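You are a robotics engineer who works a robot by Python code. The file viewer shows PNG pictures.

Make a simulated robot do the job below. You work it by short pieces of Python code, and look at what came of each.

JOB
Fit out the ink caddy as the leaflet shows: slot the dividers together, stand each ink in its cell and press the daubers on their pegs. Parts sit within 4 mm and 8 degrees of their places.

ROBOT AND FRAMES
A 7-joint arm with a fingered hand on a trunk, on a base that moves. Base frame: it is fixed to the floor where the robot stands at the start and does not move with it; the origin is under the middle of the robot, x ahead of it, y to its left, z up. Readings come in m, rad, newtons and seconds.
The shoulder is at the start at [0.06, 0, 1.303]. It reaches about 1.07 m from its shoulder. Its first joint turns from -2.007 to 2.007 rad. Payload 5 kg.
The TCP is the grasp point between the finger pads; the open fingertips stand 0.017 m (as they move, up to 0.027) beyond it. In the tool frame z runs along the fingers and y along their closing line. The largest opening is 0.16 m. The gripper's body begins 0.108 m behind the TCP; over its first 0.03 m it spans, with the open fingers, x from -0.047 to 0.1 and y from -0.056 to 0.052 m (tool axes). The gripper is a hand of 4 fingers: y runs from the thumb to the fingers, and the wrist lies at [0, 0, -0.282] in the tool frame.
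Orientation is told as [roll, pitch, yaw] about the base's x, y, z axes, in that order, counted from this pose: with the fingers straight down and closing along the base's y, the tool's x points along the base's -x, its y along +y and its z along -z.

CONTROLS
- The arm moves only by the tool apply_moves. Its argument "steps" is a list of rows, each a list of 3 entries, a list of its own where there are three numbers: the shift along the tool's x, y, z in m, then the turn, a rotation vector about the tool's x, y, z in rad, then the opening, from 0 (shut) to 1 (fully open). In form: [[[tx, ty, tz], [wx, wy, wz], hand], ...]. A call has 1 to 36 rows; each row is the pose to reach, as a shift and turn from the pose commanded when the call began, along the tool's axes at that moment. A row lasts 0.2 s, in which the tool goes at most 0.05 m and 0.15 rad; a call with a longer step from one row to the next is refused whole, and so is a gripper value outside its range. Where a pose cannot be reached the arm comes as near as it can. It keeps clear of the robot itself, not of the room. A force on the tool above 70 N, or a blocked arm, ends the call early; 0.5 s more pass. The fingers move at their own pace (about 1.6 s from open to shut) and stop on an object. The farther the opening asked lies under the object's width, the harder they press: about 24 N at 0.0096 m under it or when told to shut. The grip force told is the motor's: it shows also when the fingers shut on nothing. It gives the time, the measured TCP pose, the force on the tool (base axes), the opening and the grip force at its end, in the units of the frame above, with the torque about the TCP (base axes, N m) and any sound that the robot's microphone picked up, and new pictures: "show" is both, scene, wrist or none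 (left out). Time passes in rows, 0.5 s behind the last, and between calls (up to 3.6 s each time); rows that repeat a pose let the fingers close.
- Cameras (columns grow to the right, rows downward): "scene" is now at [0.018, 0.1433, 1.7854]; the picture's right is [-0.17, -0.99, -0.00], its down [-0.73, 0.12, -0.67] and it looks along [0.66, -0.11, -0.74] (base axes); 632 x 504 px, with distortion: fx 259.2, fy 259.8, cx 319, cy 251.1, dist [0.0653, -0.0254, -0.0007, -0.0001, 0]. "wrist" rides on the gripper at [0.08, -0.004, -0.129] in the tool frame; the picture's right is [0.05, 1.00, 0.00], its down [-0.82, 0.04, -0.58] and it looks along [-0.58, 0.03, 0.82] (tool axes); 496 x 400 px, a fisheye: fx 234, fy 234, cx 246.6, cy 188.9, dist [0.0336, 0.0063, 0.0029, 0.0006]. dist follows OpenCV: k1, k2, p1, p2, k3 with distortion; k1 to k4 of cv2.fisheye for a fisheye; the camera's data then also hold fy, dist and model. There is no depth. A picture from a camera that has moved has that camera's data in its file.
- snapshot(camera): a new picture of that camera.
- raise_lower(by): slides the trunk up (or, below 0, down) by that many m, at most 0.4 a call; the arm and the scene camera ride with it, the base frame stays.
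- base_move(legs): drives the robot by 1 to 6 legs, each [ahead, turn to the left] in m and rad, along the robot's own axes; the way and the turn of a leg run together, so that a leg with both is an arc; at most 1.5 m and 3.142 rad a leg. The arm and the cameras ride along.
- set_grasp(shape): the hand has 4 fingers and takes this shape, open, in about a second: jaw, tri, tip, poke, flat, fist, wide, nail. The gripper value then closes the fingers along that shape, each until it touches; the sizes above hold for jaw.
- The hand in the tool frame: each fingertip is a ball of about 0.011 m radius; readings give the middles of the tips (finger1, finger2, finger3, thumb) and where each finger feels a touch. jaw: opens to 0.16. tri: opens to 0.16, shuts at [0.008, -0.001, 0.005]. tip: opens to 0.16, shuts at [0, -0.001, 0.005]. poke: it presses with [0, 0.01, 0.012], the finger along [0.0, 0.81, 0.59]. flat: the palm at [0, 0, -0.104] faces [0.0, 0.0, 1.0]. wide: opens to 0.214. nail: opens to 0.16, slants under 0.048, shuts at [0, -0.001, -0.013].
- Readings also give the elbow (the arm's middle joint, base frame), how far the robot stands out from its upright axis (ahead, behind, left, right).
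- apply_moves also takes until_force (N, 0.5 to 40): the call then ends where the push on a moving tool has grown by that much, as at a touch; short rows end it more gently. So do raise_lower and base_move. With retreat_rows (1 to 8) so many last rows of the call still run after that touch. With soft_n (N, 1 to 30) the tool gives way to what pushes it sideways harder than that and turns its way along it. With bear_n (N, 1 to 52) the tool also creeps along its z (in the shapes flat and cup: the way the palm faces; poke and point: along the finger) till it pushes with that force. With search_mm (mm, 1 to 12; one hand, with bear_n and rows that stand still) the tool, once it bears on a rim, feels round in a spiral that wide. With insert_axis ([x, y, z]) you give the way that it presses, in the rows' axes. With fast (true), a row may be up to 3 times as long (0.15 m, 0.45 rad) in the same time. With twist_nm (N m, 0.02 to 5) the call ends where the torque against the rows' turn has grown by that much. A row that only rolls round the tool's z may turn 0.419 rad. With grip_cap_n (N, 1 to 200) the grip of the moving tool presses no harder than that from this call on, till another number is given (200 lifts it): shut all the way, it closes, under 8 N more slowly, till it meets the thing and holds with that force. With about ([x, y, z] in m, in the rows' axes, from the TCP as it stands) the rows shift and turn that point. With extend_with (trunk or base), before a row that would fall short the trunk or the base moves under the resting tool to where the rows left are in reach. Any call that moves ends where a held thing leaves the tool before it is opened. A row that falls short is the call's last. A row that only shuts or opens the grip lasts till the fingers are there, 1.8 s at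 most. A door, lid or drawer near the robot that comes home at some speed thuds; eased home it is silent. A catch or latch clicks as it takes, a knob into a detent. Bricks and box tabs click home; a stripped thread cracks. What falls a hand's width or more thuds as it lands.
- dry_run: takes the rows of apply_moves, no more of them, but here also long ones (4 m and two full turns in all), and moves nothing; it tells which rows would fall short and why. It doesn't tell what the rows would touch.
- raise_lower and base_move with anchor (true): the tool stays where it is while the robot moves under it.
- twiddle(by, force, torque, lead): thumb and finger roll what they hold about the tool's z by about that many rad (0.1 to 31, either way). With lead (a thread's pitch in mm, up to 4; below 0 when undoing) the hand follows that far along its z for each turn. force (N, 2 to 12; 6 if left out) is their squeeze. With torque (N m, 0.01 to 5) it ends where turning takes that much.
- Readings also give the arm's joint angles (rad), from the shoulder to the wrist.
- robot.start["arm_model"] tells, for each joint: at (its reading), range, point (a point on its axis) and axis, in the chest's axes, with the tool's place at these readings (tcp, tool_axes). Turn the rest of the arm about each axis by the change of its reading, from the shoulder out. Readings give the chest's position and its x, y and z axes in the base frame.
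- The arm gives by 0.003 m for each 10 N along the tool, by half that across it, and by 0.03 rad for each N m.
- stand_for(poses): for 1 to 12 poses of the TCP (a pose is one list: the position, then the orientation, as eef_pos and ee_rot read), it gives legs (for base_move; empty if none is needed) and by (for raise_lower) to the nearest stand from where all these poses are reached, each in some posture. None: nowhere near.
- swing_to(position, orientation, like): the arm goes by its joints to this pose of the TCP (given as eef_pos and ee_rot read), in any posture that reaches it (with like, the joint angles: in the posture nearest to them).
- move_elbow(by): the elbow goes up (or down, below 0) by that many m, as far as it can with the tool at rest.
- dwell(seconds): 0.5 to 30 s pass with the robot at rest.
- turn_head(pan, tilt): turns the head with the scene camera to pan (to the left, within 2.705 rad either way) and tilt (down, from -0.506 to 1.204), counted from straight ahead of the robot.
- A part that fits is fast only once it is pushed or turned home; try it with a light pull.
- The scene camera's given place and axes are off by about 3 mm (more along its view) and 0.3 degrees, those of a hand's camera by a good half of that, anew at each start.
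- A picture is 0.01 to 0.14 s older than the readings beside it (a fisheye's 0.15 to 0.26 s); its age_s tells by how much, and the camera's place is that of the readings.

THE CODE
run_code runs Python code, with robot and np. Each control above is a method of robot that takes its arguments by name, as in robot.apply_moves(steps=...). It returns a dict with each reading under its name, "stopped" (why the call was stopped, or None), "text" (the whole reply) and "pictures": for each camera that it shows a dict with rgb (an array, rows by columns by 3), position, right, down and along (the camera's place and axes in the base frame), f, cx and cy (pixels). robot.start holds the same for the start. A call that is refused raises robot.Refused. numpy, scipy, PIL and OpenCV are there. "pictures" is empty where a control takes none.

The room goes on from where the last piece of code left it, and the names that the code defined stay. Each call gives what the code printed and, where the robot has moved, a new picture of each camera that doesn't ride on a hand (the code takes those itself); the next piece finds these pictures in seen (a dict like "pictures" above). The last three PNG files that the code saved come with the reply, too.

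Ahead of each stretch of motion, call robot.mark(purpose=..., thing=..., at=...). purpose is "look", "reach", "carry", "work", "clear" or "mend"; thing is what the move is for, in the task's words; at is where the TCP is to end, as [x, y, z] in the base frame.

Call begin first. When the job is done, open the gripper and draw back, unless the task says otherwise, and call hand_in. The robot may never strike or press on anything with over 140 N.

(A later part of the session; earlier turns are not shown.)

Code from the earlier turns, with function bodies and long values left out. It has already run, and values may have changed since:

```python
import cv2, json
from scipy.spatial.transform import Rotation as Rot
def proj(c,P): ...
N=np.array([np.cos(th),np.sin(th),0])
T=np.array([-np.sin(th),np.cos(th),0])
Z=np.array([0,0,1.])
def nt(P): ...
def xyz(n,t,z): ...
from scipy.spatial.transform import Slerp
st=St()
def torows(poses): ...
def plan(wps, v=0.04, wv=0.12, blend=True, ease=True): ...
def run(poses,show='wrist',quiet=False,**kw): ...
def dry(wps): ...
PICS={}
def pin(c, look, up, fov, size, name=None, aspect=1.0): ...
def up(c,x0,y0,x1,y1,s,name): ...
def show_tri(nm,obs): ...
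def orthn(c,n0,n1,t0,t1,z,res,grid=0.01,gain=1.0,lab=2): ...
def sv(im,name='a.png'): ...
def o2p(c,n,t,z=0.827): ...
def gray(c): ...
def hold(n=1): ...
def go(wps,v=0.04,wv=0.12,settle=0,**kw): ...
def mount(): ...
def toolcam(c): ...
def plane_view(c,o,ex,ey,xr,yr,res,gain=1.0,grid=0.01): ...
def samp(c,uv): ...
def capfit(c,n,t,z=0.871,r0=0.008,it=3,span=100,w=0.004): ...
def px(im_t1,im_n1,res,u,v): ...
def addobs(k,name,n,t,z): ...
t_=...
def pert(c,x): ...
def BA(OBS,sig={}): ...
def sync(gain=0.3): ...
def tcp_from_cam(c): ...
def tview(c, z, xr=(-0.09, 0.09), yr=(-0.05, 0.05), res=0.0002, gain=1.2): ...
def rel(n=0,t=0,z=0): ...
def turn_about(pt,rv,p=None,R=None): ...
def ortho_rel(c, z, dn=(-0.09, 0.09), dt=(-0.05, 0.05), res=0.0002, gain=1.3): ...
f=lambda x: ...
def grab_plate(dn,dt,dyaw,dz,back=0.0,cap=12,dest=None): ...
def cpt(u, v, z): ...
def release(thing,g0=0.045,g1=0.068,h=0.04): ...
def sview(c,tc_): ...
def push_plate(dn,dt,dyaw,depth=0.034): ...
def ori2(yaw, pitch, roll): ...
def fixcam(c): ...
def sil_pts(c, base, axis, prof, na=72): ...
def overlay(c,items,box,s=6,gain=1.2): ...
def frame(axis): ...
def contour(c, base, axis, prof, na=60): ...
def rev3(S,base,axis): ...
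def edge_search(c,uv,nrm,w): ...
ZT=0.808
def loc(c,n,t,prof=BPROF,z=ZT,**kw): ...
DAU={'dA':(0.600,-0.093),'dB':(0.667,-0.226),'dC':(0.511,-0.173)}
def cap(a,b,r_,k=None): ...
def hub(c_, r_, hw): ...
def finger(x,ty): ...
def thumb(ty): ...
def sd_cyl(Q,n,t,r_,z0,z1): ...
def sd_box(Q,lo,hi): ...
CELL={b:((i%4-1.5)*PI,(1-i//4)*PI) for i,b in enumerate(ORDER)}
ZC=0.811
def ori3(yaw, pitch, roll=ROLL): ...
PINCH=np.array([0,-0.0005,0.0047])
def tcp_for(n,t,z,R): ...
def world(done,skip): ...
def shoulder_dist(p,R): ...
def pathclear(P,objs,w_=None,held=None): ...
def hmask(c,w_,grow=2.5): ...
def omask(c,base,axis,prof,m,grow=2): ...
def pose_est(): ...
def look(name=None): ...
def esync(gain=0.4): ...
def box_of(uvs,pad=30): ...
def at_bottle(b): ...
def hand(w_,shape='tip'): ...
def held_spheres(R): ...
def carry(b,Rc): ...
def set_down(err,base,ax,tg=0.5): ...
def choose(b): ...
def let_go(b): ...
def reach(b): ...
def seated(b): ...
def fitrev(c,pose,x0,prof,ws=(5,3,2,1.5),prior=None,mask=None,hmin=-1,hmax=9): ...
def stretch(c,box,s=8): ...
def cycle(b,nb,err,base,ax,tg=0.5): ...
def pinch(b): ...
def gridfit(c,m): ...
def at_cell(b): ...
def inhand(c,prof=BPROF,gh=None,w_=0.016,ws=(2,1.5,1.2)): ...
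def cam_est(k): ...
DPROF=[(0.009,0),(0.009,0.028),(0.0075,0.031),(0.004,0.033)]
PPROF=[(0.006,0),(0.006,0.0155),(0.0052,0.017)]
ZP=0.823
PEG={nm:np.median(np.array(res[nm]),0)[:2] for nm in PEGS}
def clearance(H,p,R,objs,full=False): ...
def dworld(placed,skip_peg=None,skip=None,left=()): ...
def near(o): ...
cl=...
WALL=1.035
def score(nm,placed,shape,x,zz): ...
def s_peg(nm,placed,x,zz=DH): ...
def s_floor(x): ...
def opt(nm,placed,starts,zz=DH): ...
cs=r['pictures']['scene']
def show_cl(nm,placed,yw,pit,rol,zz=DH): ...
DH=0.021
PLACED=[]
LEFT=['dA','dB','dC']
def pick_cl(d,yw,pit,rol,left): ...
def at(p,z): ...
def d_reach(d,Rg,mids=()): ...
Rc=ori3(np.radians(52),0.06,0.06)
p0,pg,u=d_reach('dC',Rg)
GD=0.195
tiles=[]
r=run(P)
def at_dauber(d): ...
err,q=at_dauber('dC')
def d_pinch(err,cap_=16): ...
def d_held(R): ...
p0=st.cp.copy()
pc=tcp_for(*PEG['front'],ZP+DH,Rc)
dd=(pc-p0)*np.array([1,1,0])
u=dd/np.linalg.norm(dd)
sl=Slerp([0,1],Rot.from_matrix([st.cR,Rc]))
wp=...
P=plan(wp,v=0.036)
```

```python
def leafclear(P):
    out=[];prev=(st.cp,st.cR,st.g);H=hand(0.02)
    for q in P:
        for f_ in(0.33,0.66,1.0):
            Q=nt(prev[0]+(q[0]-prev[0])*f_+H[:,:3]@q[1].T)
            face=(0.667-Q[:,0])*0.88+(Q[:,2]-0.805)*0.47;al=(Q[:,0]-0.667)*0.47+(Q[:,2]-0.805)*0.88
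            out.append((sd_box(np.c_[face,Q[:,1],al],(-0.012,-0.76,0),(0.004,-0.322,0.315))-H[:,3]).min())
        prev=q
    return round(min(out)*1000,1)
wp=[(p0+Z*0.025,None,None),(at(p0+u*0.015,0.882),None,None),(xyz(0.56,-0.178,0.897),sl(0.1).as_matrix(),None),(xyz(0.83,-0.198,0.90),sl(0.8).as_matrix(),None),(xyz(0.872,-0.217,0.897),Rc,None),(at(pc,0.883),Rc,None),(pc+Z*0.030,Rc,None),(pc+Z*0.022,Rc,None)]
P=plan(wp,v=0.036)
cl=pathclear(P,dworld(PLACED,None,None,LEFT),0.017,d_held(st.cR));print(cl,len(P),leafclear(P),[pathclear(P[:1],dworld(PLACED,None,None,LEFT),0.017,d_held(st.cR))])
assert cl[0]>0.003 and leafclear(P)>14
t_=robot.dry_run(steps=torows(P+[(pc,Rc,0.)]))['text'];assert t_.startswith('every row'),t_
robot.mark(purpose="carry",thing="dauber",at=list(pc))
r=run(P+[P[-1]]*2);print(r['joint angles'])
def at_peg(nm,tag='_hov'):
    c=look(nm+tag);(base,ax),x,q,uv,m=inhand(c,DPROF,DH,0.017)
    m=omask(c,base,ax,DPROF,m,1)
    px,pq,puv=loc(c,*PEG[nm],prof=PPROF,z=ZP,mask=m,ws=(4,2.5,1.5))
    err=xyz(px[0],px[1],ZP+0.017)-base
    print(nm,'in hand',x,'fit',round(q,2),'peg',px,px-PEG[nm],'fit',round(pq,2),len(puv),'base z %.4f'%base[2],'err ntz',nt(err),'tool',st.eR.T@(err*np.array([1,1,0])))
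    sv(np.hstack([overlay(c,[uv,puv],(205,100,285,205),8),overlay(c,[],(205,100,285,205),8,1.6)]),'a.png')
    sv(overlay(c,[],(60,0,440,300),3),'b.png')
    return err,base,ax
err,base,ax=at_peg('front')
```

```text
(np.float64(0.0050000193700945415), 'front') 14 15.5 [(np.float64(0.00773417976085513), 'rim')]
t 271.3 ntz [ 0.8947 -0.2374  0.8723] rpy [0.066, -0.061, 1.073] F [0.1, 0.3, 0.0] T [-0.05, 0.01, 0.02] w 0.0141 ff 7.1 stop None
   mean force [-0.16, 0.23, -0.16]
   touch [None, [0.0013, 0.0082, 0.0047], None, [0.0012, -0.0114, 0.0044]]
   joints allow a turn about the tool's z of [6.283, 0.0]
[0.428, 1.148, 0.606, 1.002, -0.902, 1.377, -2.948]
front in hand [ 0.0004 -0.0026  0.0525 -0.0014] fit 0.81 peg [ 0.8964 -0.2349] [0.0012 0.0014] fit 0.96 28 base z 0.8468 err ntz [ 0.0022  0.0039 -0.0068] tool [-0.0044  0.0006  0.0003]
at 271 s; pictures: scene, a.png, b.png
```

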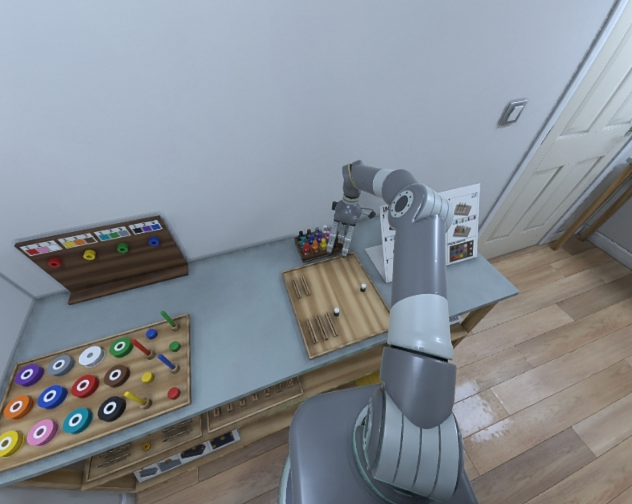

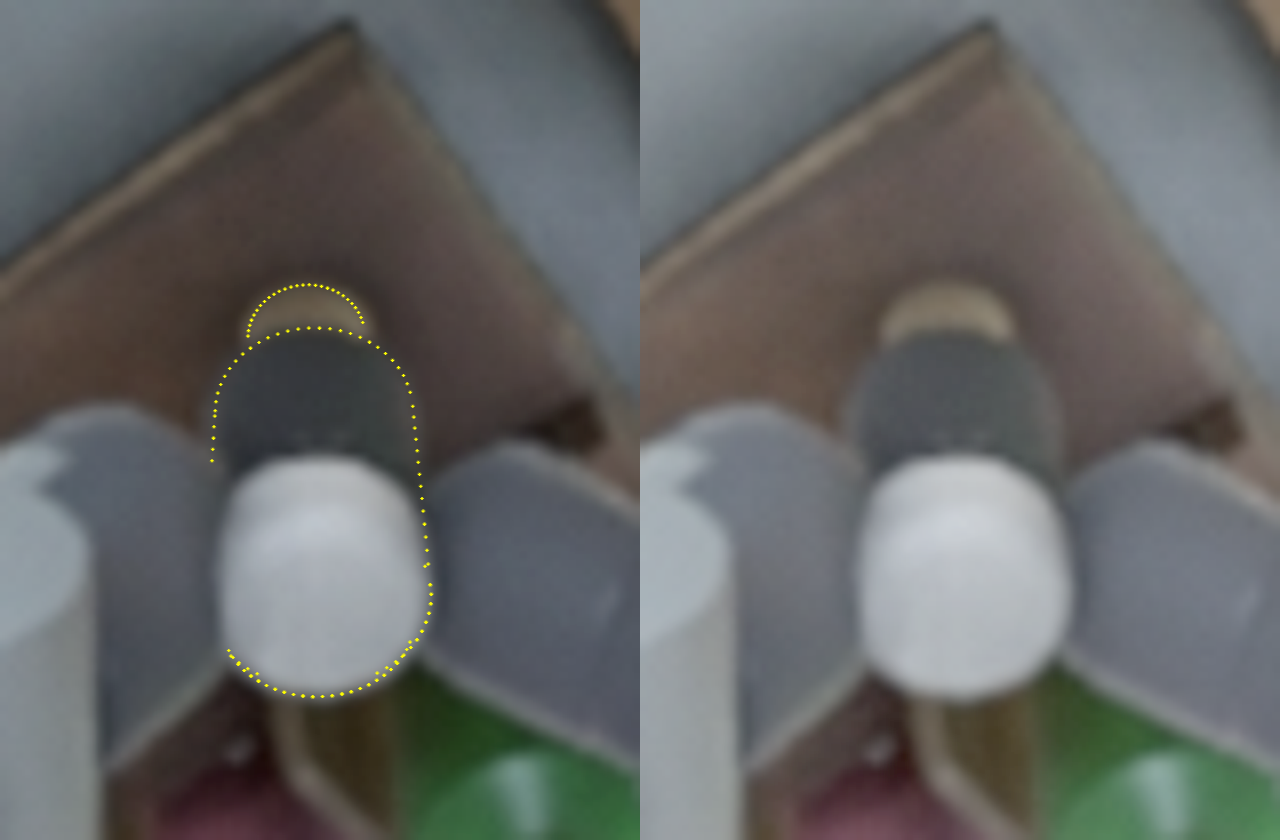

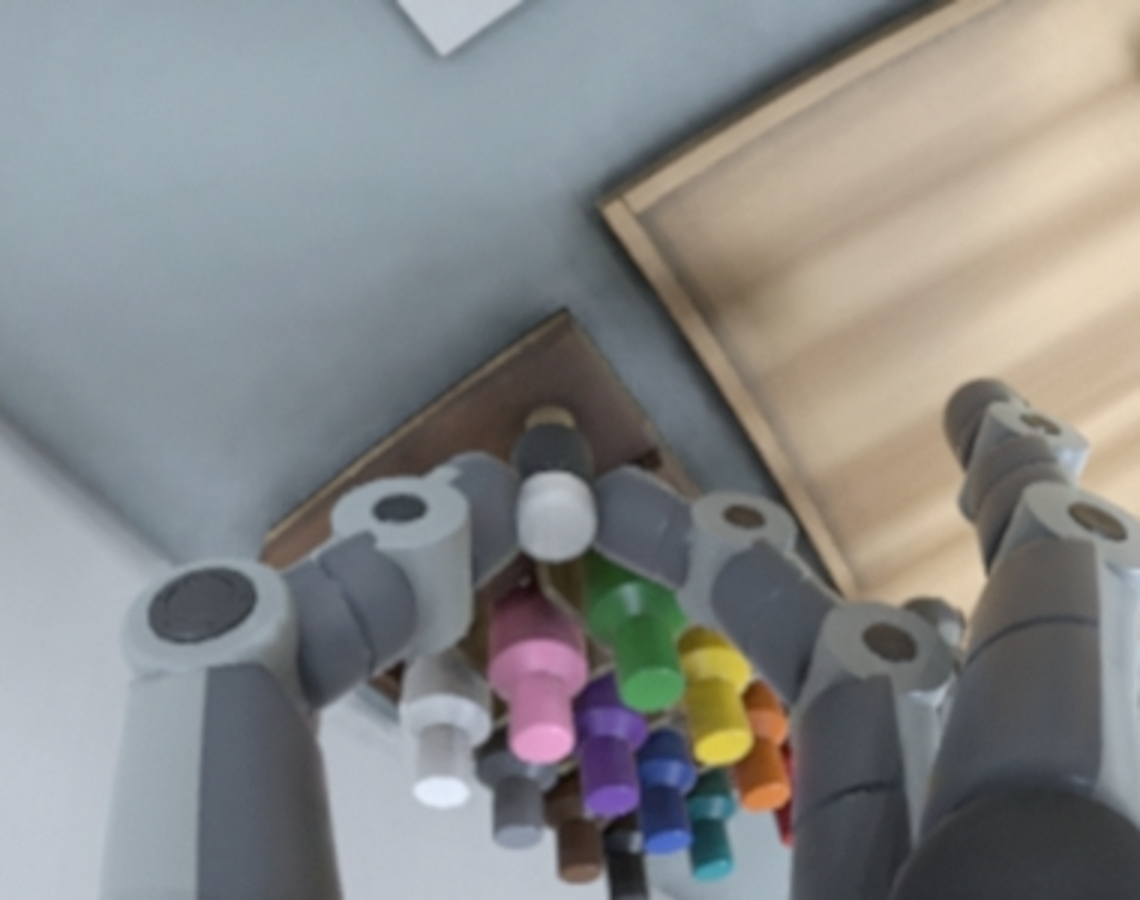

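```python
print(st.r['fingertips'])
p1,R1=turn_about(base+(st.cp-st.ep),np.cross(ax,Z)*0.5-Z*0.04);p1=p1+err*np.array([1,1,0])
r=run([(p1-Z*0.002,R1,0.0),(p1-Z*0.004,R1,0.0),(p1-Z*0.004,R1,0.0)]);print(r['fingertips'])
err,base,ax=at_peg('front','_hov2')
```

```text
[[0.0302, 0.0938, 0.0043], [-0.0009, 0.0163, 0.0057], [-0.0303, 0.0993, 0.0021], [-0.0001, -0.0194, 0.004]]
t 272.2 ntz [ 0.896  -0.2319  0.8666] rpy [0.043, -0.079, 1.041] F [-0.3, -1.1, 0.8] T [0.01, 0.0, -0.02] w 0.0142 ff 7.4 stop None
   touch [None, [0.0021, 0.0073, 0.0054], None, [0.0004, -0.0112, 0.005]]
   joints allow a turn about the tool's z of [6.283, -0.175]
[[0.0292, 0.0951, 0.0048], [-0.0009, 0.0163, 0.0057], [-0.0303, 0.0993, 0.0021], [-0.0003, -0.0182, 0.0035]]
front in hand [ 0.0001 -0.0029  0.0305  0.0292] fit 0.79 peg [ 0.8954 -0.2346] [0.0001 0.0018] fit 1.0 32 base z 0.8412 err ntz [-0.0002  0.0003 -0.0012] tool [-0.0001  0.0003  0.    ]
at 272 s; pictures: scene, a.png, b.png
```

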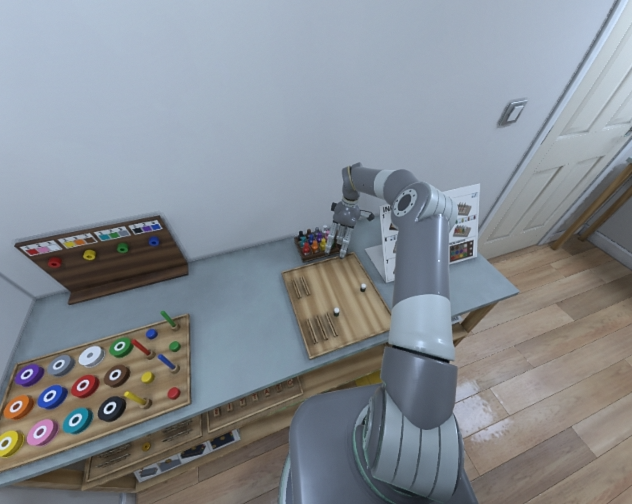

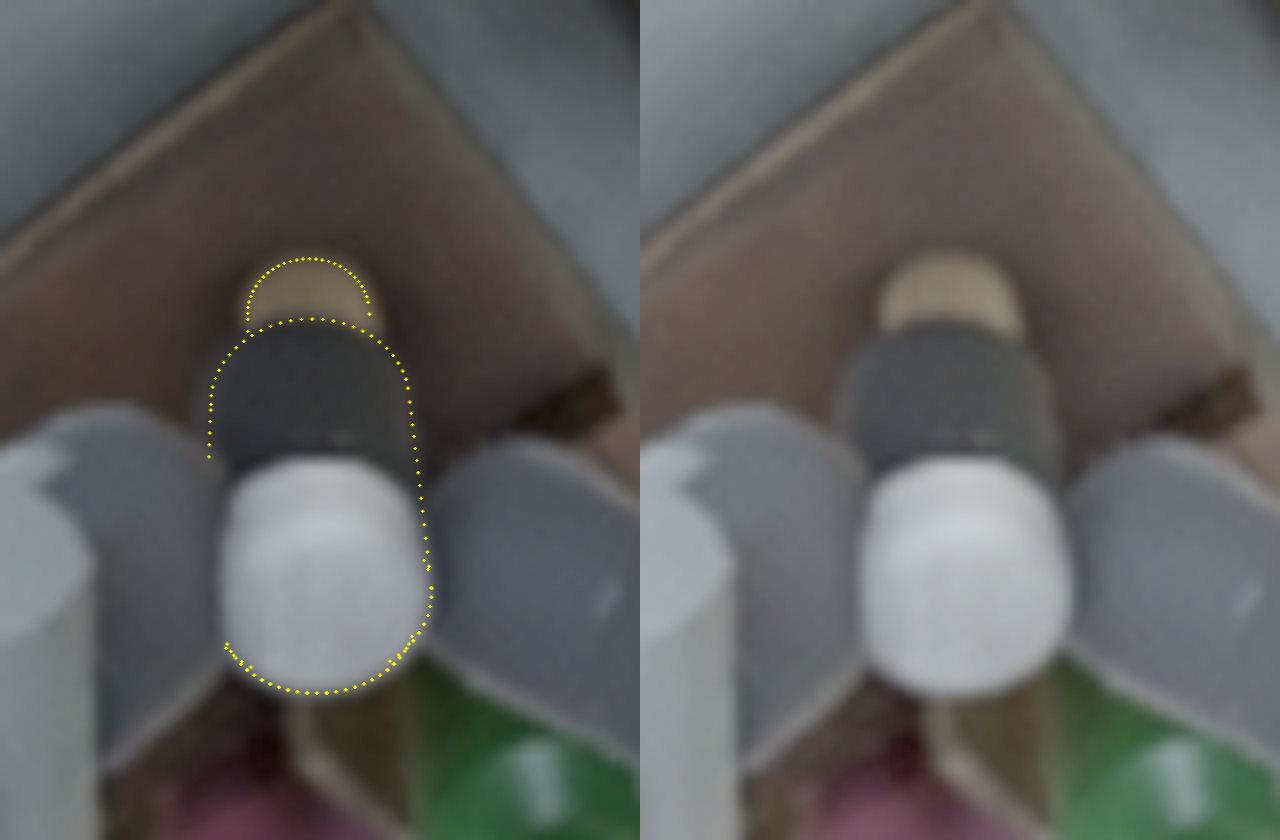

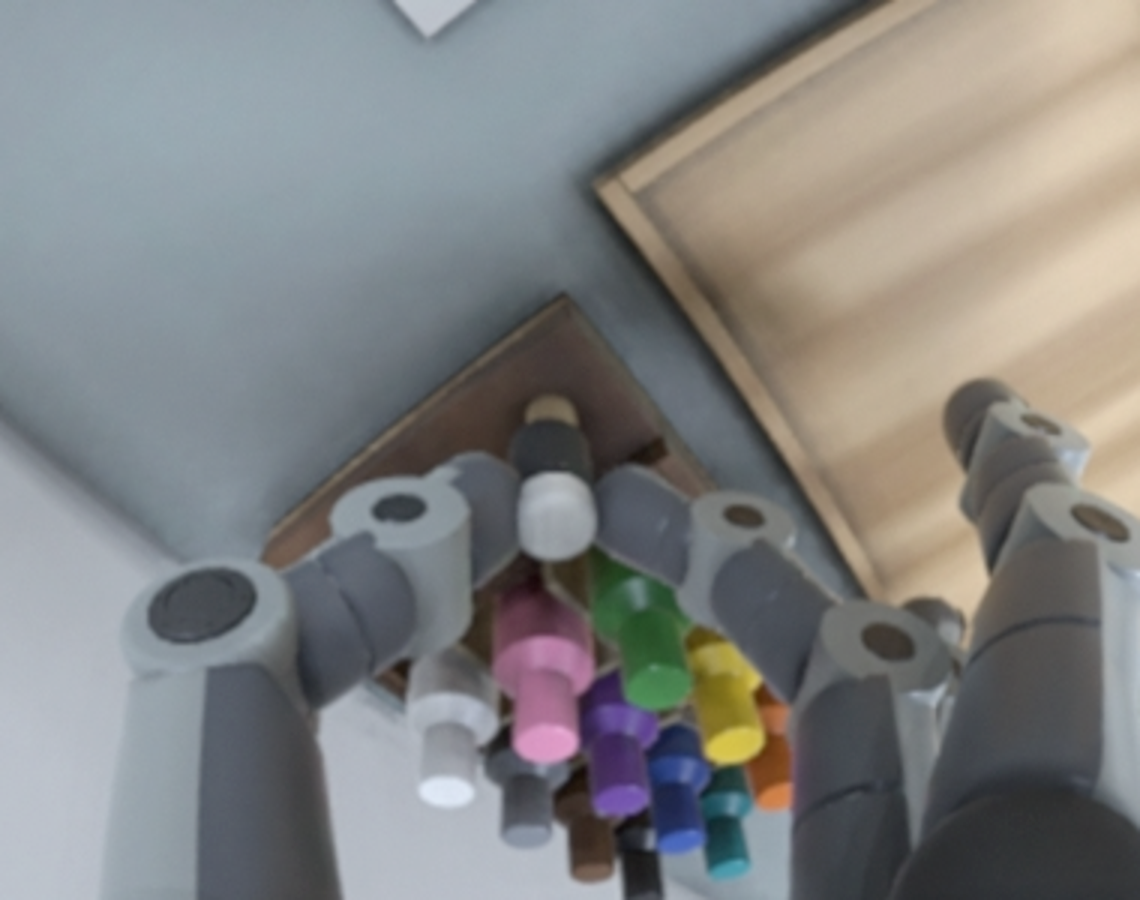

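```python
p1=st.cp+st.eR[:,0]*np.array([1,1,0])*0.0004+err*np.array([1,1,0])*0.5;R1=st.cR.copy()
robot.mark(purpose="work",thing="dauber",at=list(p1-Z*0.018))
r=run([(p1-Z*z_,R1,0.0) for z_ in np.arange(0.002,0.0221,0.002)],until_force=7)
print(r['text'])
err,base,ax=at_peg('front','_in')
```

```text
t 275.1 ntz [ 0.8951 -0.2319  0.8507] rpy [0.042, -0.079, 1.041] F [-0.8, 0.4, 3.1] T [-0.01, -0.01, -0.01] w 0.0141 ff 13.8 stop stopped in row 11: the force on the tool changed by as much as was asked; the commanded pose now lies on the row's line, as far along as the tool got
   touch [None, [0.0006, 0.0081, 0.0054], None, [0.0012, -0.0105, 0.0052]]
   joints allow a turn about the tool's z of [6.283, -0.175]
   heard snap
   stopped in row 11 the force on the tool changed by as much as was asked; the commanded pose now lies on the row's line, as far along as the tool got
time: 275.1
eef_pos: [0.9214, -0.0771, 0.8507]
ee_rot: [0.042, -0.079, 1.041]
force: [-0.8, 0.4, 3.1]
ft_torque: [-0.01, -0.01, -0.01]
width: 0.0141
finger_force: 13.8
shape: tip
fingertips: [[0.0292, 0.0951, 0.0048], [-0.0002, 0.0146, 0.0059], [-0.0303, 0.0993, 0.0021], [-0.0003, -0.0177, 0.0035]]
touch: [-, [0.0006, 0.0081, 0.0054], -, [0.0012, -0.0105, 0.0052]]
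joint angles: [0.44, 1.159, 0.607, 1.051, -0.885, 1.278, -2.862]
elbow: [0.5575, -0.1309, 1.2824]
joints allow a turn about the tool's z of: [6.283, -0.175]
trunk travel left (down, up): [-0.765, 0.225]
robot x, y, heading: [0.1519, -0.0013, 0.003]
stands out: [0.84, 0.302, 0.345, 0.345]
chest position: [0.1551, 0.0005, 1.155]
chest axes: [[1.0, 0.0017, 0.0001], [-0.0017, 1.0, 0.0], [-0.0001, 0.0, 1.0]]
head pan, tilt: [-0.168, 0.833]
heard: snap
stopped in row 11: the force on the tool changed by as much as was asked; the commanded pose now lies on the row's line, as far along as the tool got
front in hand [ 0.     -0.002   0.0181 -0.028 ] fit 0.8 peg [ 0.8938 -0.237 ] [-0.0014 -0.0007] fit 0.94 16 base z 0.8248 err ntz [-0.0017 -0.0039  0.0152] tool [ 0.0041 -0.0012 -0.0004]
at 275 s; pictures: scene, a.png, b.png
```

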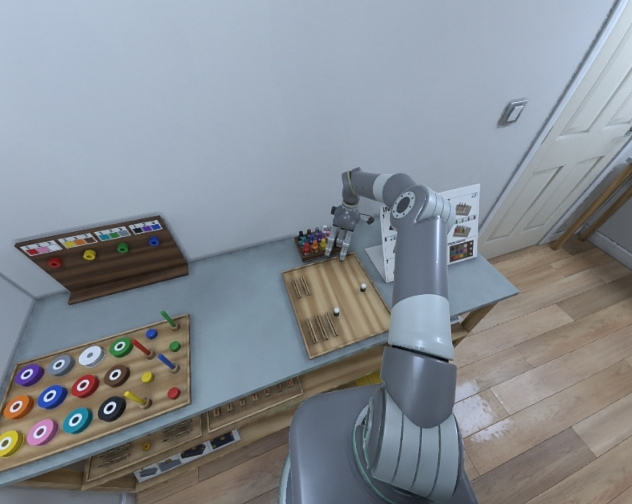

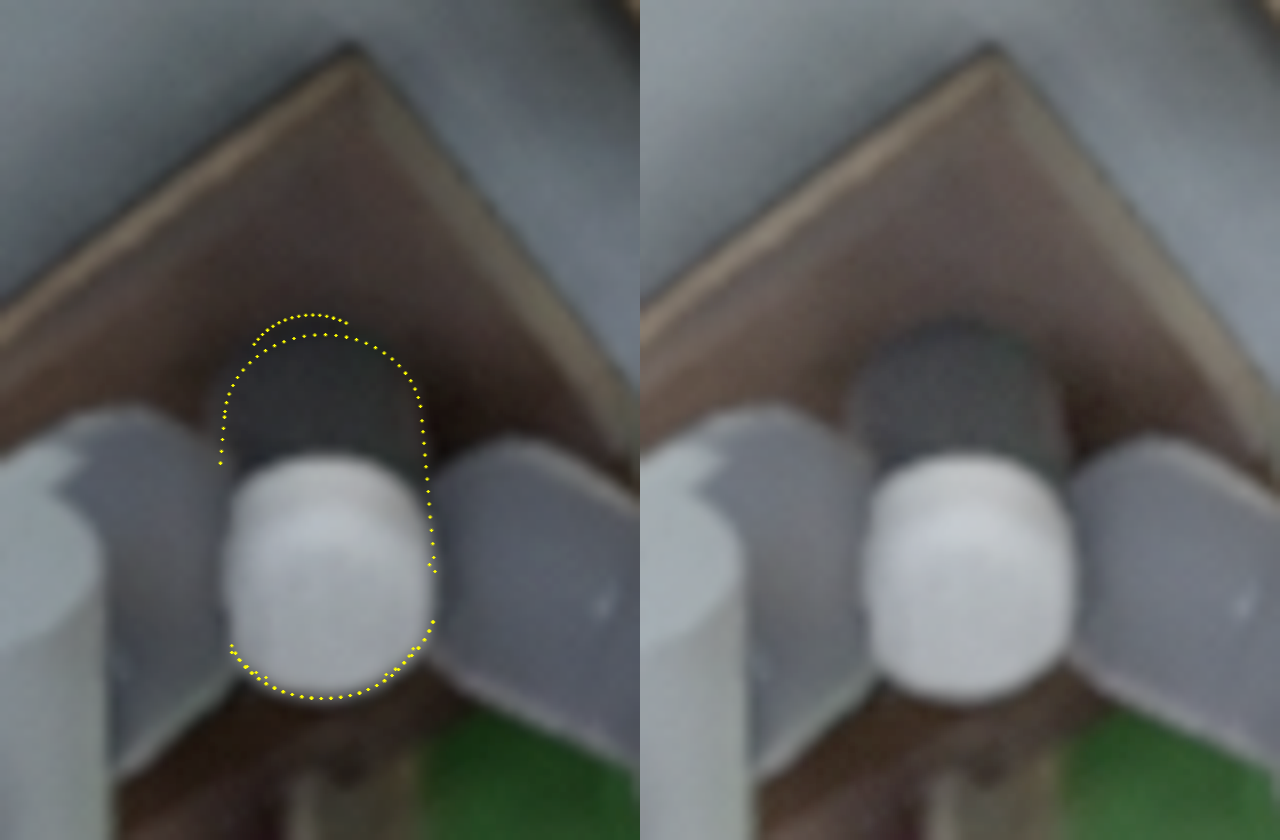

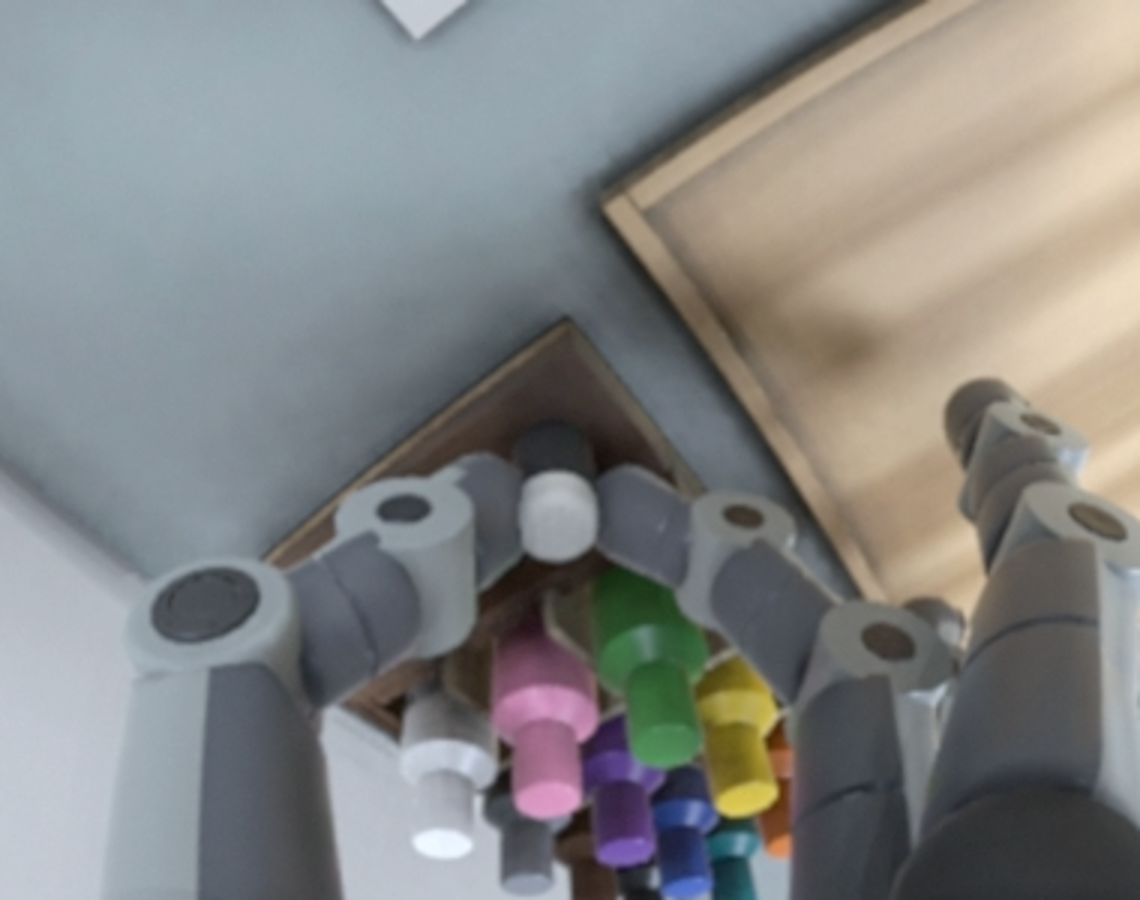

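```python
def d_letgo(nm,h=0.036):
    p0=st.cp.copy();robot.mark(purpose="clear",thing="dauber",at=list(p0+Z*h))
    r=run([(p0+Z*0.001,st.cR,0.14),(p0+Z*0.005,st.cR,0.145),(p0+Z*0.016,st.cR,0.15),(p0+Z*h,st.cR,0.16)],show='none')
    PLACED.append(nm);assert r['stopped'] is None and 'touch' not in r,r['text']
def d_check(nm,tag='_out'):
    c=look(nm+tag);m=hmask(c,st.r['width'])
    x,q,uv=fitrev(c,lambda x:(xyz(x[0],x[1],ZP),Z),PEG[nm],DPROF,mask=m,ws=(4,2.5,1.5))
    print(nm,'seated fit',x,x-PEG[nm],round(q,2))
    sv(overlay(c,[uv],box_of([uv],50),6),'b.png')
d_letgo('front');d_check('front');esync(0.4)
Rg=ori3(np.radians(-90),0.06,0.01);Rc=ori3(np.radians(-238),0.06,0.01)
p0=st.cp.copy();pg=tcp_for(*DAU['dA'],ZT+DH,Rg);sl=Slerp([0,1],Rot.from_matrix([st.cR,Rg]))
wp=[(xyz(0.872,-0.213,0.905),sl(0.05).as_matrix(),0.17),(xyz(0.835,-0.190,0.912),sl(0.17).as_matrix(),GD),(at(pg+N*0.02-T*0.008,0.892),sl(0.92).as_matrix(),GD),(pg+Z*0.04,Rg,GD),(pg+Z*0.024,Rg,GD)]
P=plan(wp,v=0.04,wv=0.135)+[(pg+Z*h,Rg,GD) for h in(0.013,0.004,0,0)]
cl=pathclear(P,dworld(PLACED,None,None,LEFT),0.031);print(len(P),cl,leafclear(P))
t_=robot.dry_run(steps=torows(P))['text'];print(t_)
print('max turn',max(Rot.from_matrix(a[1].T@b[1]).magnitude() for a,b in zip(P,P[1:])))
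```

```text
t 276.3 ntz [ 0.8943 -0.2323  0.8855] rpy [0.043, -0.077, 1.041] F [-0.1, -0.1, -0.6] T [0.01, -0.01, -0.01] w 0.0238 ff 0.1 stop None
   joints allow a turn about the tool's z of [6.283, -0.175]
front seated fit [ 0.8962 -0.2332] [0.0009 0.0031] 0.75
24 (np.float64(0.007510654130680628), 'dA') 17.9
every row is in reach
fingertips at the last pose, as now bent (base frame): [[0.716, 0.056, 0.835], [0.636, 0.012, 0.827], [0.729, -0.002, 0.841], [0.59, 0.004, 0.829]]
max turn 0.13356877807075765
at 276 s; pictures: scene, b.png
```

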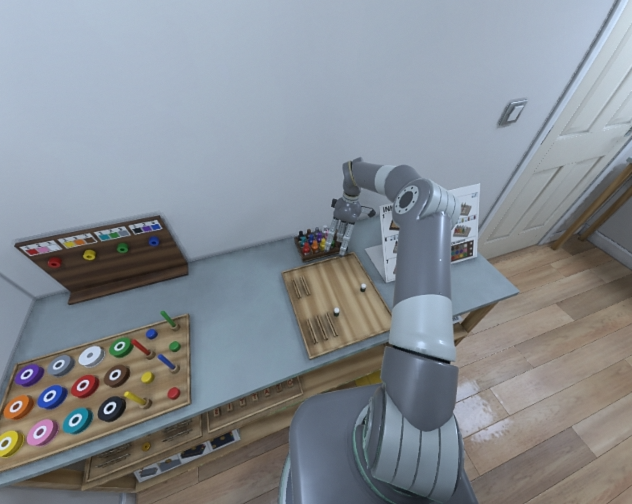

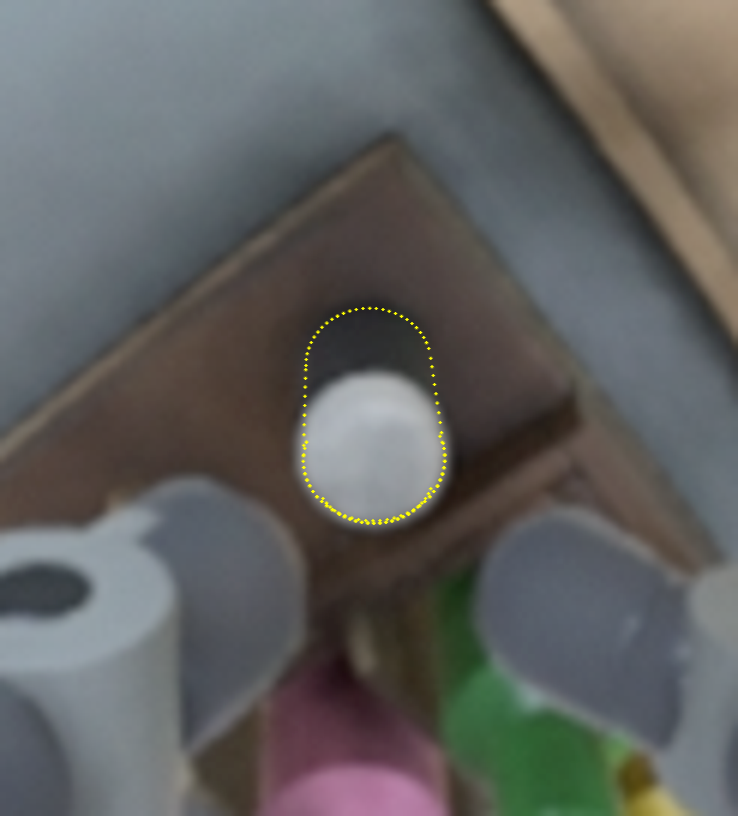

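```python
robot.mark(purpose="reach",thing="dauber",at=list(pg))
r=run(P);print(r['joint angles'])
err,q=at_dauber('dA')
```

```text
t 281.4 ntz [ 0.6052 -0.0962  0.8333] rpy [0.01, -0.059, -1.406] F [0.2, -0.2, 0.2] T [0.01, 0.05, 0.02] w 0.032 ff 0.0 stop None
   joints allow a turn about the tool's z of [4.538, -3.665]
[-0.017, 0.52, 0.047, 2.283, -0.349, 0.387, 0.033]
dA at [ 0.6037 -0.0939] fit 0.77 n 144 err ntz [-0.0016  0.0026  0.0005] tool [ 0.0025 -0.0016 -0.0007] tips [0.0009, 0.0261, 0.0061] [0.0, -0.0281, 0.0048]
at 281 s; pictures: scene, a.png
```

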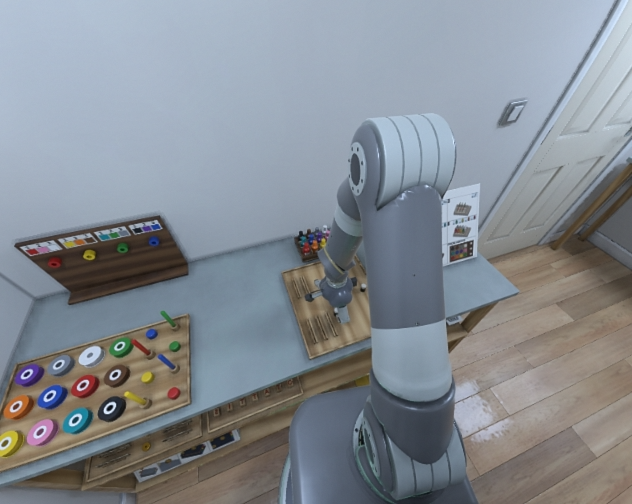

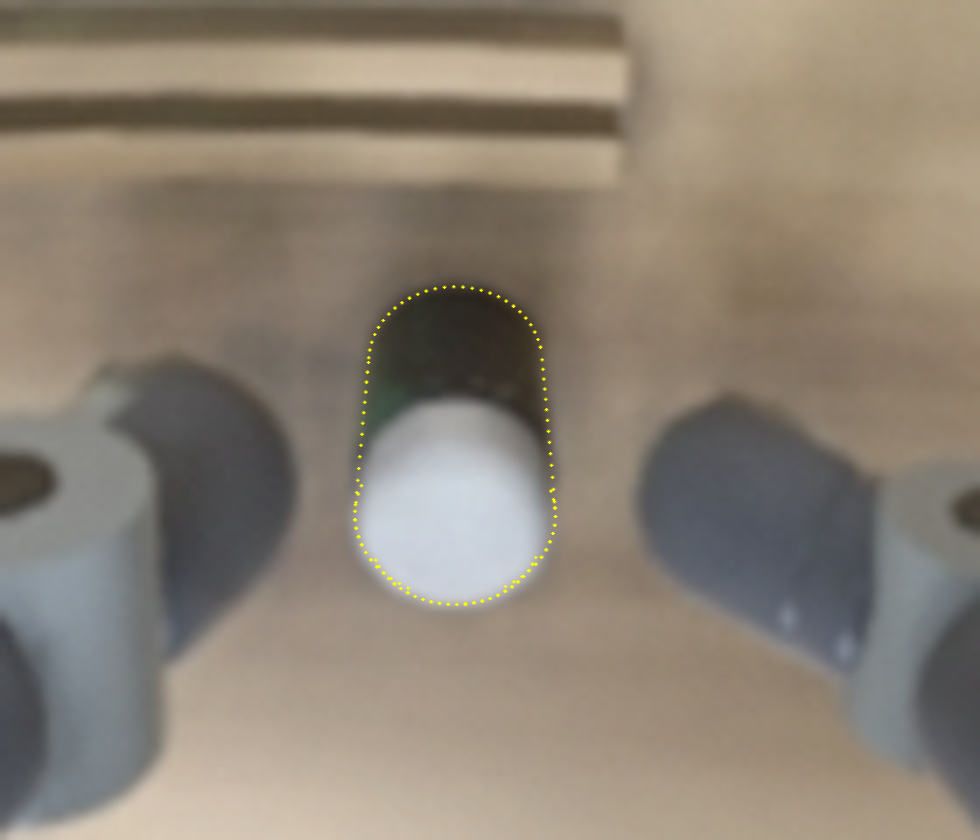

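```python
def d_pinch(err,cap_=16,bias=0.0002):
    err=err-bias*st.eR[:,0]*np.array([1,1,0])
    assert np.abs(nt(err)).max()<0.004 and 'touch' not in st.r
    p0=st.cp+err*np.array([1,1,0.6])
    r=run([(p0,st.cR,0.17),(p0,st.cR,0.0)],grip_cap_n=cap_)
    t_=r.get('touch');assert t_ and t_[1] and t_[3] and 0.012<r['width']<0.020
    sync(0.3)
def plan_mid():
    p0=st.cp.copy();pc=tcp_for(*PEG['mid'],ZP+DH,Rc)
    sl=Slerp([0,1],Rot.from_matrix([st.cR,Rc]))
    wp=[(p0+Z*0.025,None,0.),(p0+Z*0.048+N*0.012,sl(0.05).as_matrix(),0.),(p0+Z*0.072+N*0.05-T*0.008,sl(0.2).as_matrix(),0.),(xyz(0.84,-0.165,0.922),sl(0.8).as_matrix(),0.),(xyz(0.90,-0.213,0.922),sl(0.97).as_matrix(),0.),(xyz(0.930,-0.235,0.912),Rc,0.),(pc+Z*0.045,Rc,0.),(pc+Z*0.032,Rc,0.),(pc+Z*0.023,Rc,0.)]
    P=plan(wp,v=0.036,wv=0.135)
    cl=pathclear(P,dworld(PLACED,None,'dA',LEFT),0.017,d_held(st.cR));print(cl,len(P),leafclear(P))
    return P,pc,cl
P,pc,cl=plan_mid()
t_=robot.dry_run(steps=torows(P+[(pc,Rc,0.)]))['text'];print(t_)
assert cl[0]>0.003 and leafclear(P)>14 and t_.startswith('every row')
d_pinch(err);LEFT.remove('dA')
P,pc,cl=plan_mid()
robot.mark(purpose="carry",thing="dauber",at=list(pc))
r=run(P+[P[-1]]*2);print(r['joint angles'],r['fingertips'])
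err,base,ax=at_peg('mid')
```

```text
(np.float64(0.006000000000000014), 'mid') 23 59.2
every row is in reach
fingertips at the last pose, as now bent (base frame): [[0.893, -0.18, 0.861], [0.945, -0.092, 0.842], [0.853, -0.136, 0.865], [0.985, -0.056, 0.844]]
t 282.8 ntz [ 0.6042 -0.0937  0.834 ] rpy [0.01, -0.059, -1.404] F [0.1, 0.3, 0.1] T [-0.02, 0.02, -0.02] w 0.017 ff 15.8 stop None
   touch [None, [0.0004, 0.0085, 0.0052], None, [0.0004, -0.0105, 0.0033]]
   joints allow a turn about the tool's z of [4.538, -3.665]
(np.float64(0.006000000540000392), 'mid') 23 59.7
t 287.9 ntz [ 0.9382 -0.2365  0.8716] rpy [0.01, -0.054, 2.3] F [-0.5, 0.5, -0.2] T [0.01, -0.03, 0.01] w 0.0166 ff 16.1 stop None
   mean force [0.54, -0.36, -0.89]
   touch [None, [-0.0001, 0.0085, 0.0047], None, [0.0, -0.0099, 0.0038]]
   joints allow a turn about the tool's z of [1.396, -4.887]
[-0.017, 1.293, -0.436, 0.614, -0.017, 1.6, 1.693] [[0.0298, 0.1061, 0.0], [-0.0001, 0.0153, 0.0058], [-0.0303, 0.0939, 0.0046], [-0.0006, -0.0201, 0.0026]]
mid in hand [ 0.0003  0.001  -0.0576  0.0308] fit 0.88 peg [ 0.9377 -0.2334] [-0.0002  0.0025] fit 0.71 31 base z 0.8454 err ntz [-0.0024  0.0016 -0.0054] tool [-0.0026  0.0012  0.0002]
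at 288 s; pictures: scene, a.png, b.png
```

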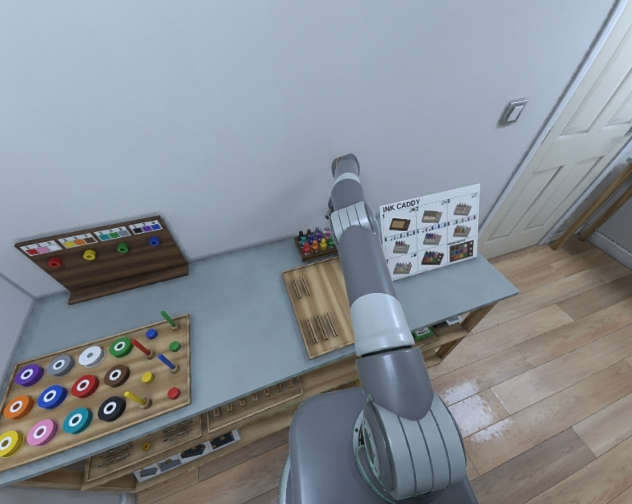

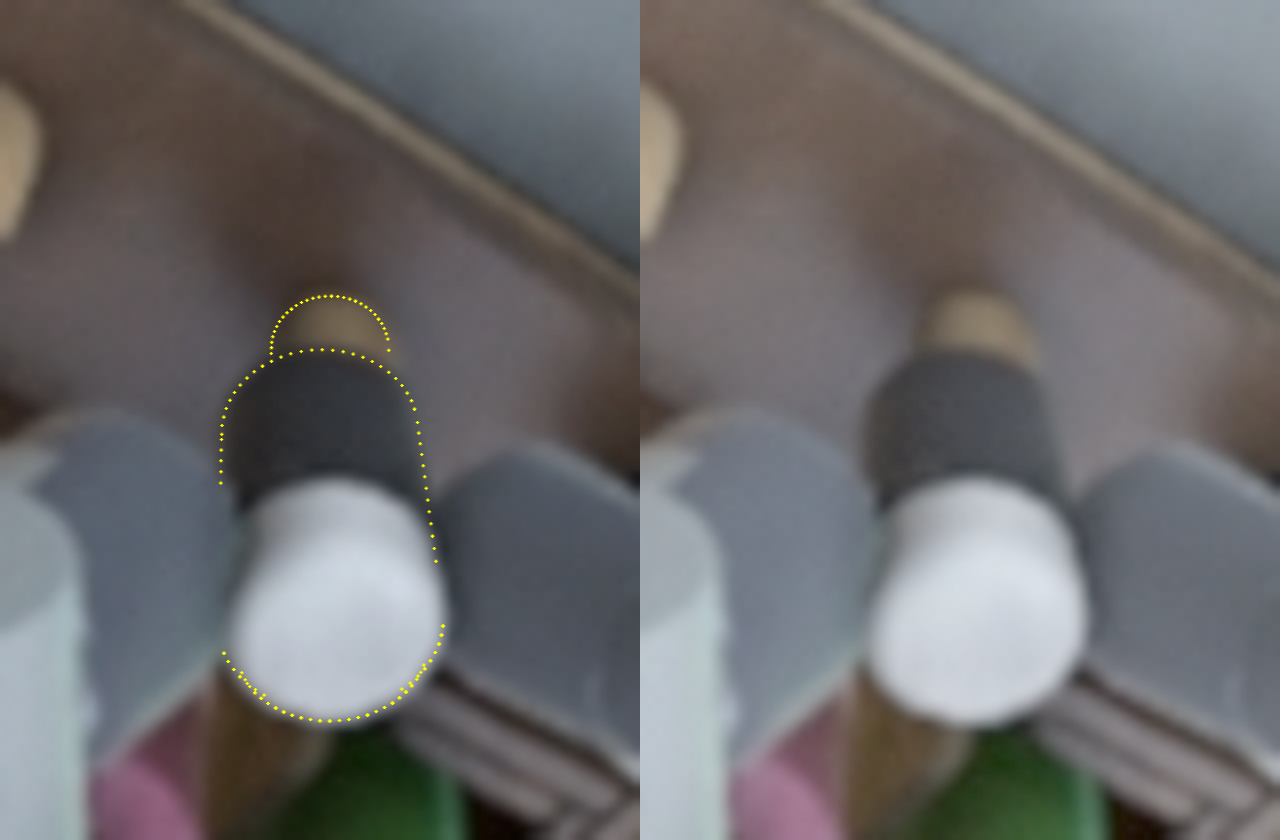

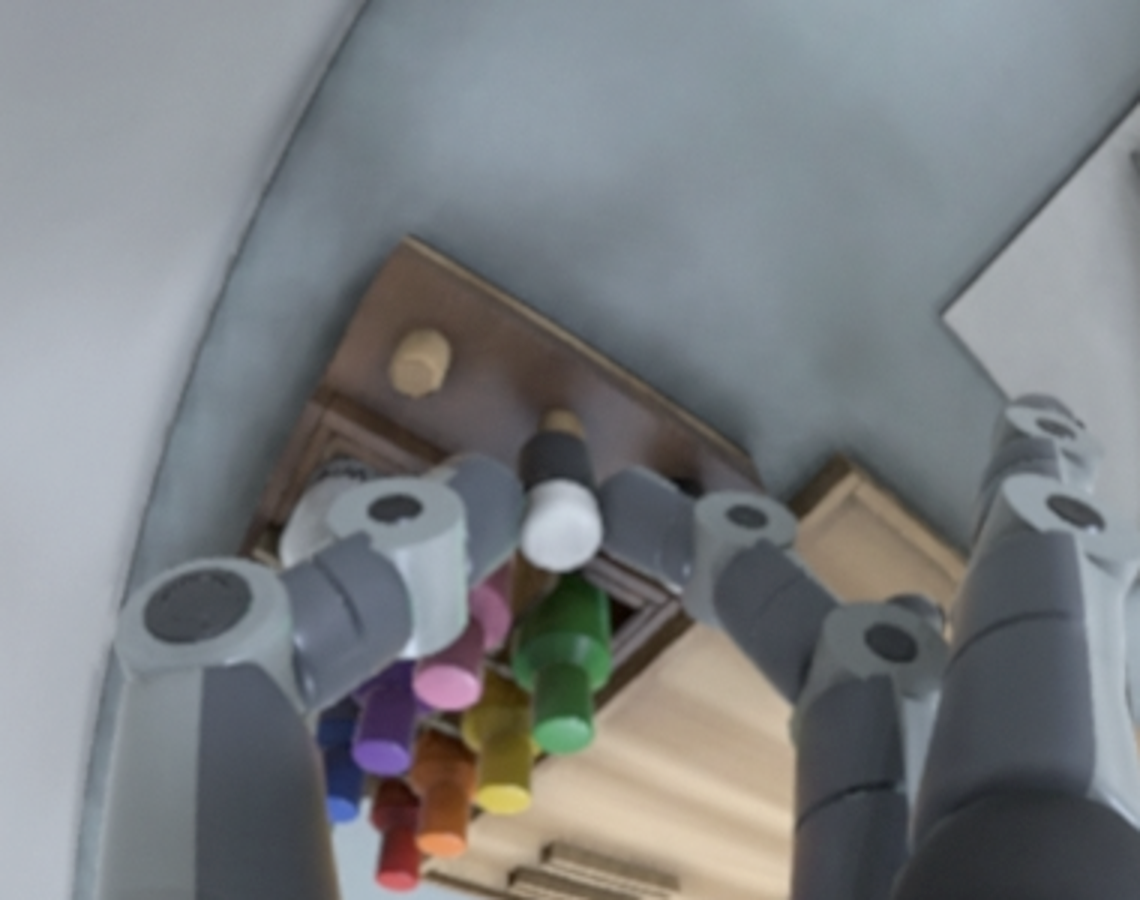

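```python
for k,d in(('dC_pre','dC'),('dA_pre','dA')):
    c=cam_est(k);m=hmask(c,0.031)
    def pose(x):
        a=Z+x[2]*N+x[3]*T;a/=np.linalg.norm(a);return xyz(x[0],x[1],ZT),a
    x,q,uv=fitrev(c,pose,np.r_[DAU[d],0,0],DPROF,ws=(4,2,1.5,1.2),mask=m)
    print(k,x,q,'tilt tool',PICS[k]['R'].T@(x[2]*N+x[3]*T))
print('now tilt tool',st.eR.T@(ax-Z))
c=cam_est('mid_hov');m=hmask(c,0.017)
x,q,uvb=loc(c,*PEG['back'],prof=PPROF,z=ZP,ws=(5,3,2,1.5));print('back peg',x,x-PEG['back'],q)
its=[uvb]
for b in('green','pink','white','yellow'):
    n_,t_=nt(cpt(*CELL[b],0))[:2]
    x,q,uv=loc(c,n_,t_,z=ZC,mask=m,ws=(4,2.5,1.5));print(b,x-np.array([n_,t_]),round(q,2),len(uv));its.append(uv)
its.append(proj(c,[xyz(n_,-0.2125,0.8325) for n_ in np.arange(0.874,1.0,0.003)]))
its.append(proj(c,[xyz(n_,-0.256,ZP) for n_ in np.arange(0.874,1.0,0.003)]))
its.append(proj(c,[xyz(1.0,t_,ZP) for t_ in np.arange(-0.256,-0.21,0.003)]))
its.append(proj(c,[xyz(WALL,t_,0.803) for t_ in np.arange(-0.36,-0.1,0.005)]))
its.append(proj(c,[xyz(n_,t_,0.8455) for n_ in(0.9195,0.9555) for t_ in np.arange(-0.2075,-0.19,0.002)]))
sv(overlay(c,its,(80,20,340,280),4,1.4),'a.png')
```

```text
dC_pre [ 0.5101 -0.1746  0.0589  0.048 ] 0.8689655172413793 tilt tool [-0.0735  0.0184  0.0057]
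dA_pre [ 0.6036 -0.0934  0.0022 -0.0281] 0.8 tilt tool [-0.028   0.0023  0.0017]
now tilt tool [-0.0564  0.0323  0.0056]
back peg [ 0.9797 -0.2335] [-0.0007  0.002 ] 0.6513761467889908
green [0.0018 0.0009] 0.64 162
pink [-0.0008  0.0019] 0.85 82
white [0.0013 0.0018] 0.57 51
yellow [-0.0019  0.0014] 0.52 163
at 288 s; pictures: a.png
```

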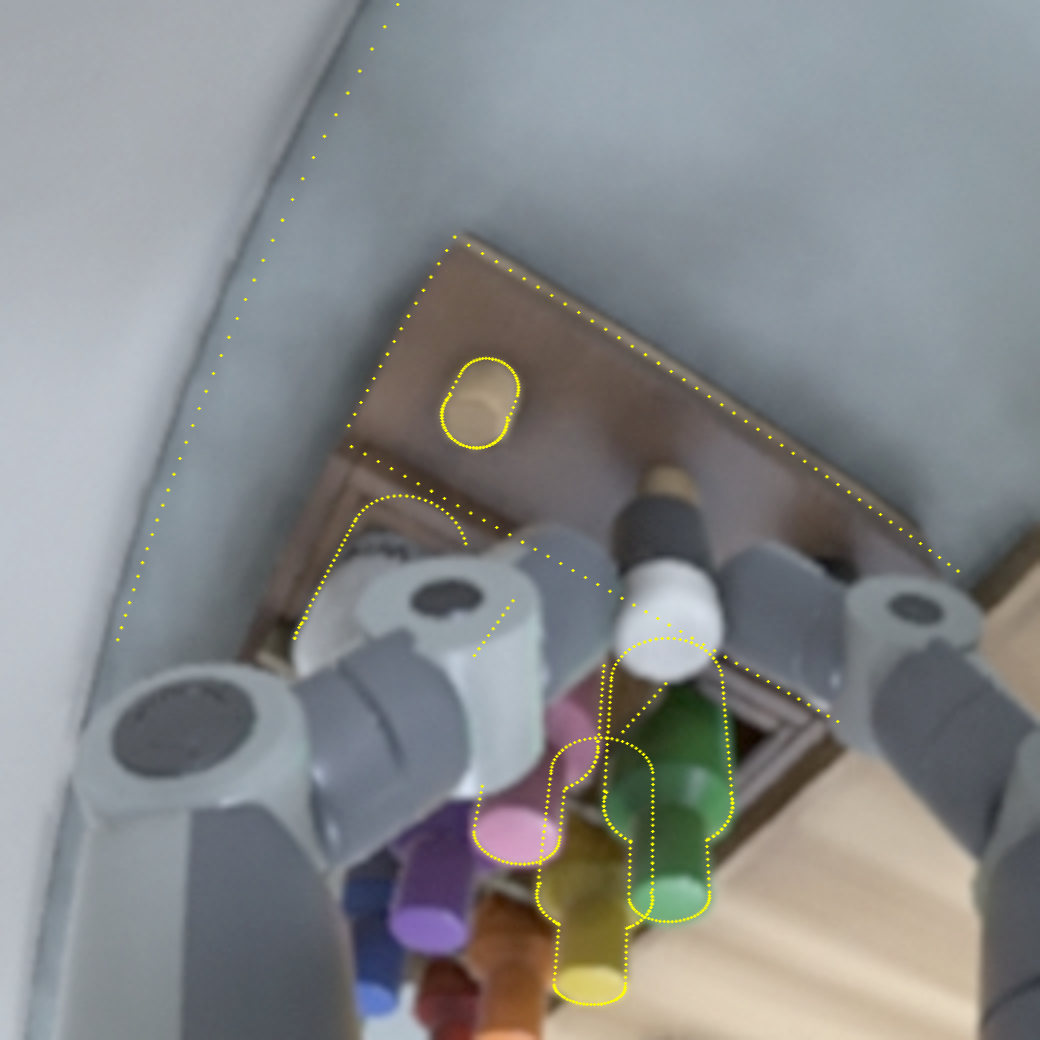

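```python
def d_press(nm,err,base,ax,uf=7):
    ty=st.eR[:,1]*np.array([1,1,0]);ty/=np.linalg.norm(ty);ay=Z+ty*((ax@ty)-0.01)
    p1,R1=turn_about(base+(st.cp-st.ep),np.cross(ay,Z)*0.5);tx=st.eR[:,0]*np.array([1,1,0])
    p1=p1+err*np.array([1,1,0])+tx*0.0004;h=-err[2]
    robot.mark(purpose="work",thing="dauber",at=list(p1-Z*(h+0.017)))
    zs=[0.3*(h-0.002),h-0.002]+list(np.arange(h-0.0005,h+0.0225,0.002))
    r=run([(p1-Z*z_,R1,0.0) for z_ in zs],until_force=uf)
    c=look(nm+'_in');(b2,a2),x,q,uv,m=inhand(c,DPROF,DH,0.017)
    print('in hand',x,q,'base',nt(b2),r['fingertips'])
    sv(np.hstack([overlay(c,[uv],(205,100,285,205),8),overlay(c,[],(205,100,285,205),8,1.6)]),'a.png');sv(overlay(c,[],(60,0,440,300),3),'b.png')
    return r
r=d_press('mid',err,base,ax)
```

```text
t 291.4 ntz [ 0.9367 -0.2353  0.85  ] rpy [0.025, -0.054, 2.3] F [-0.3, -0.8, 2.1] T [-0.03, 0.0, 0.0] w 0.0166 ff 15.5 stop stopped in row 14: the force on the tool changed by as much as was asked; the commanded pose now lies on the row's line, as far along as the tool got
   touch [None, [0.0003, 0.0089, 0.0053], None, [0.0, -0.0101, 0.0024]]
   joints allow a turn about the tool's z of [1.396, -4.887]
   heard snap
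   stopped in row 14 the force on the tool changed by as much as was asked; the commanded pose now lies on the row's line, as far along as the tool got
in hand [ 0.0002  0.0011 -0.0403  0.0428] 0.8461538461538461 base [ 0.9382 -0.2345  0.8248] [[0.0298, 0.1061, 0.0], [-0.0001, 0.0153, 0.0058], [-0.0303, 0.0939, 0.0046], [-0.0006, -0.0201, 0.0026]]
at 291 s; pictures: scene, a.png, b.png
```

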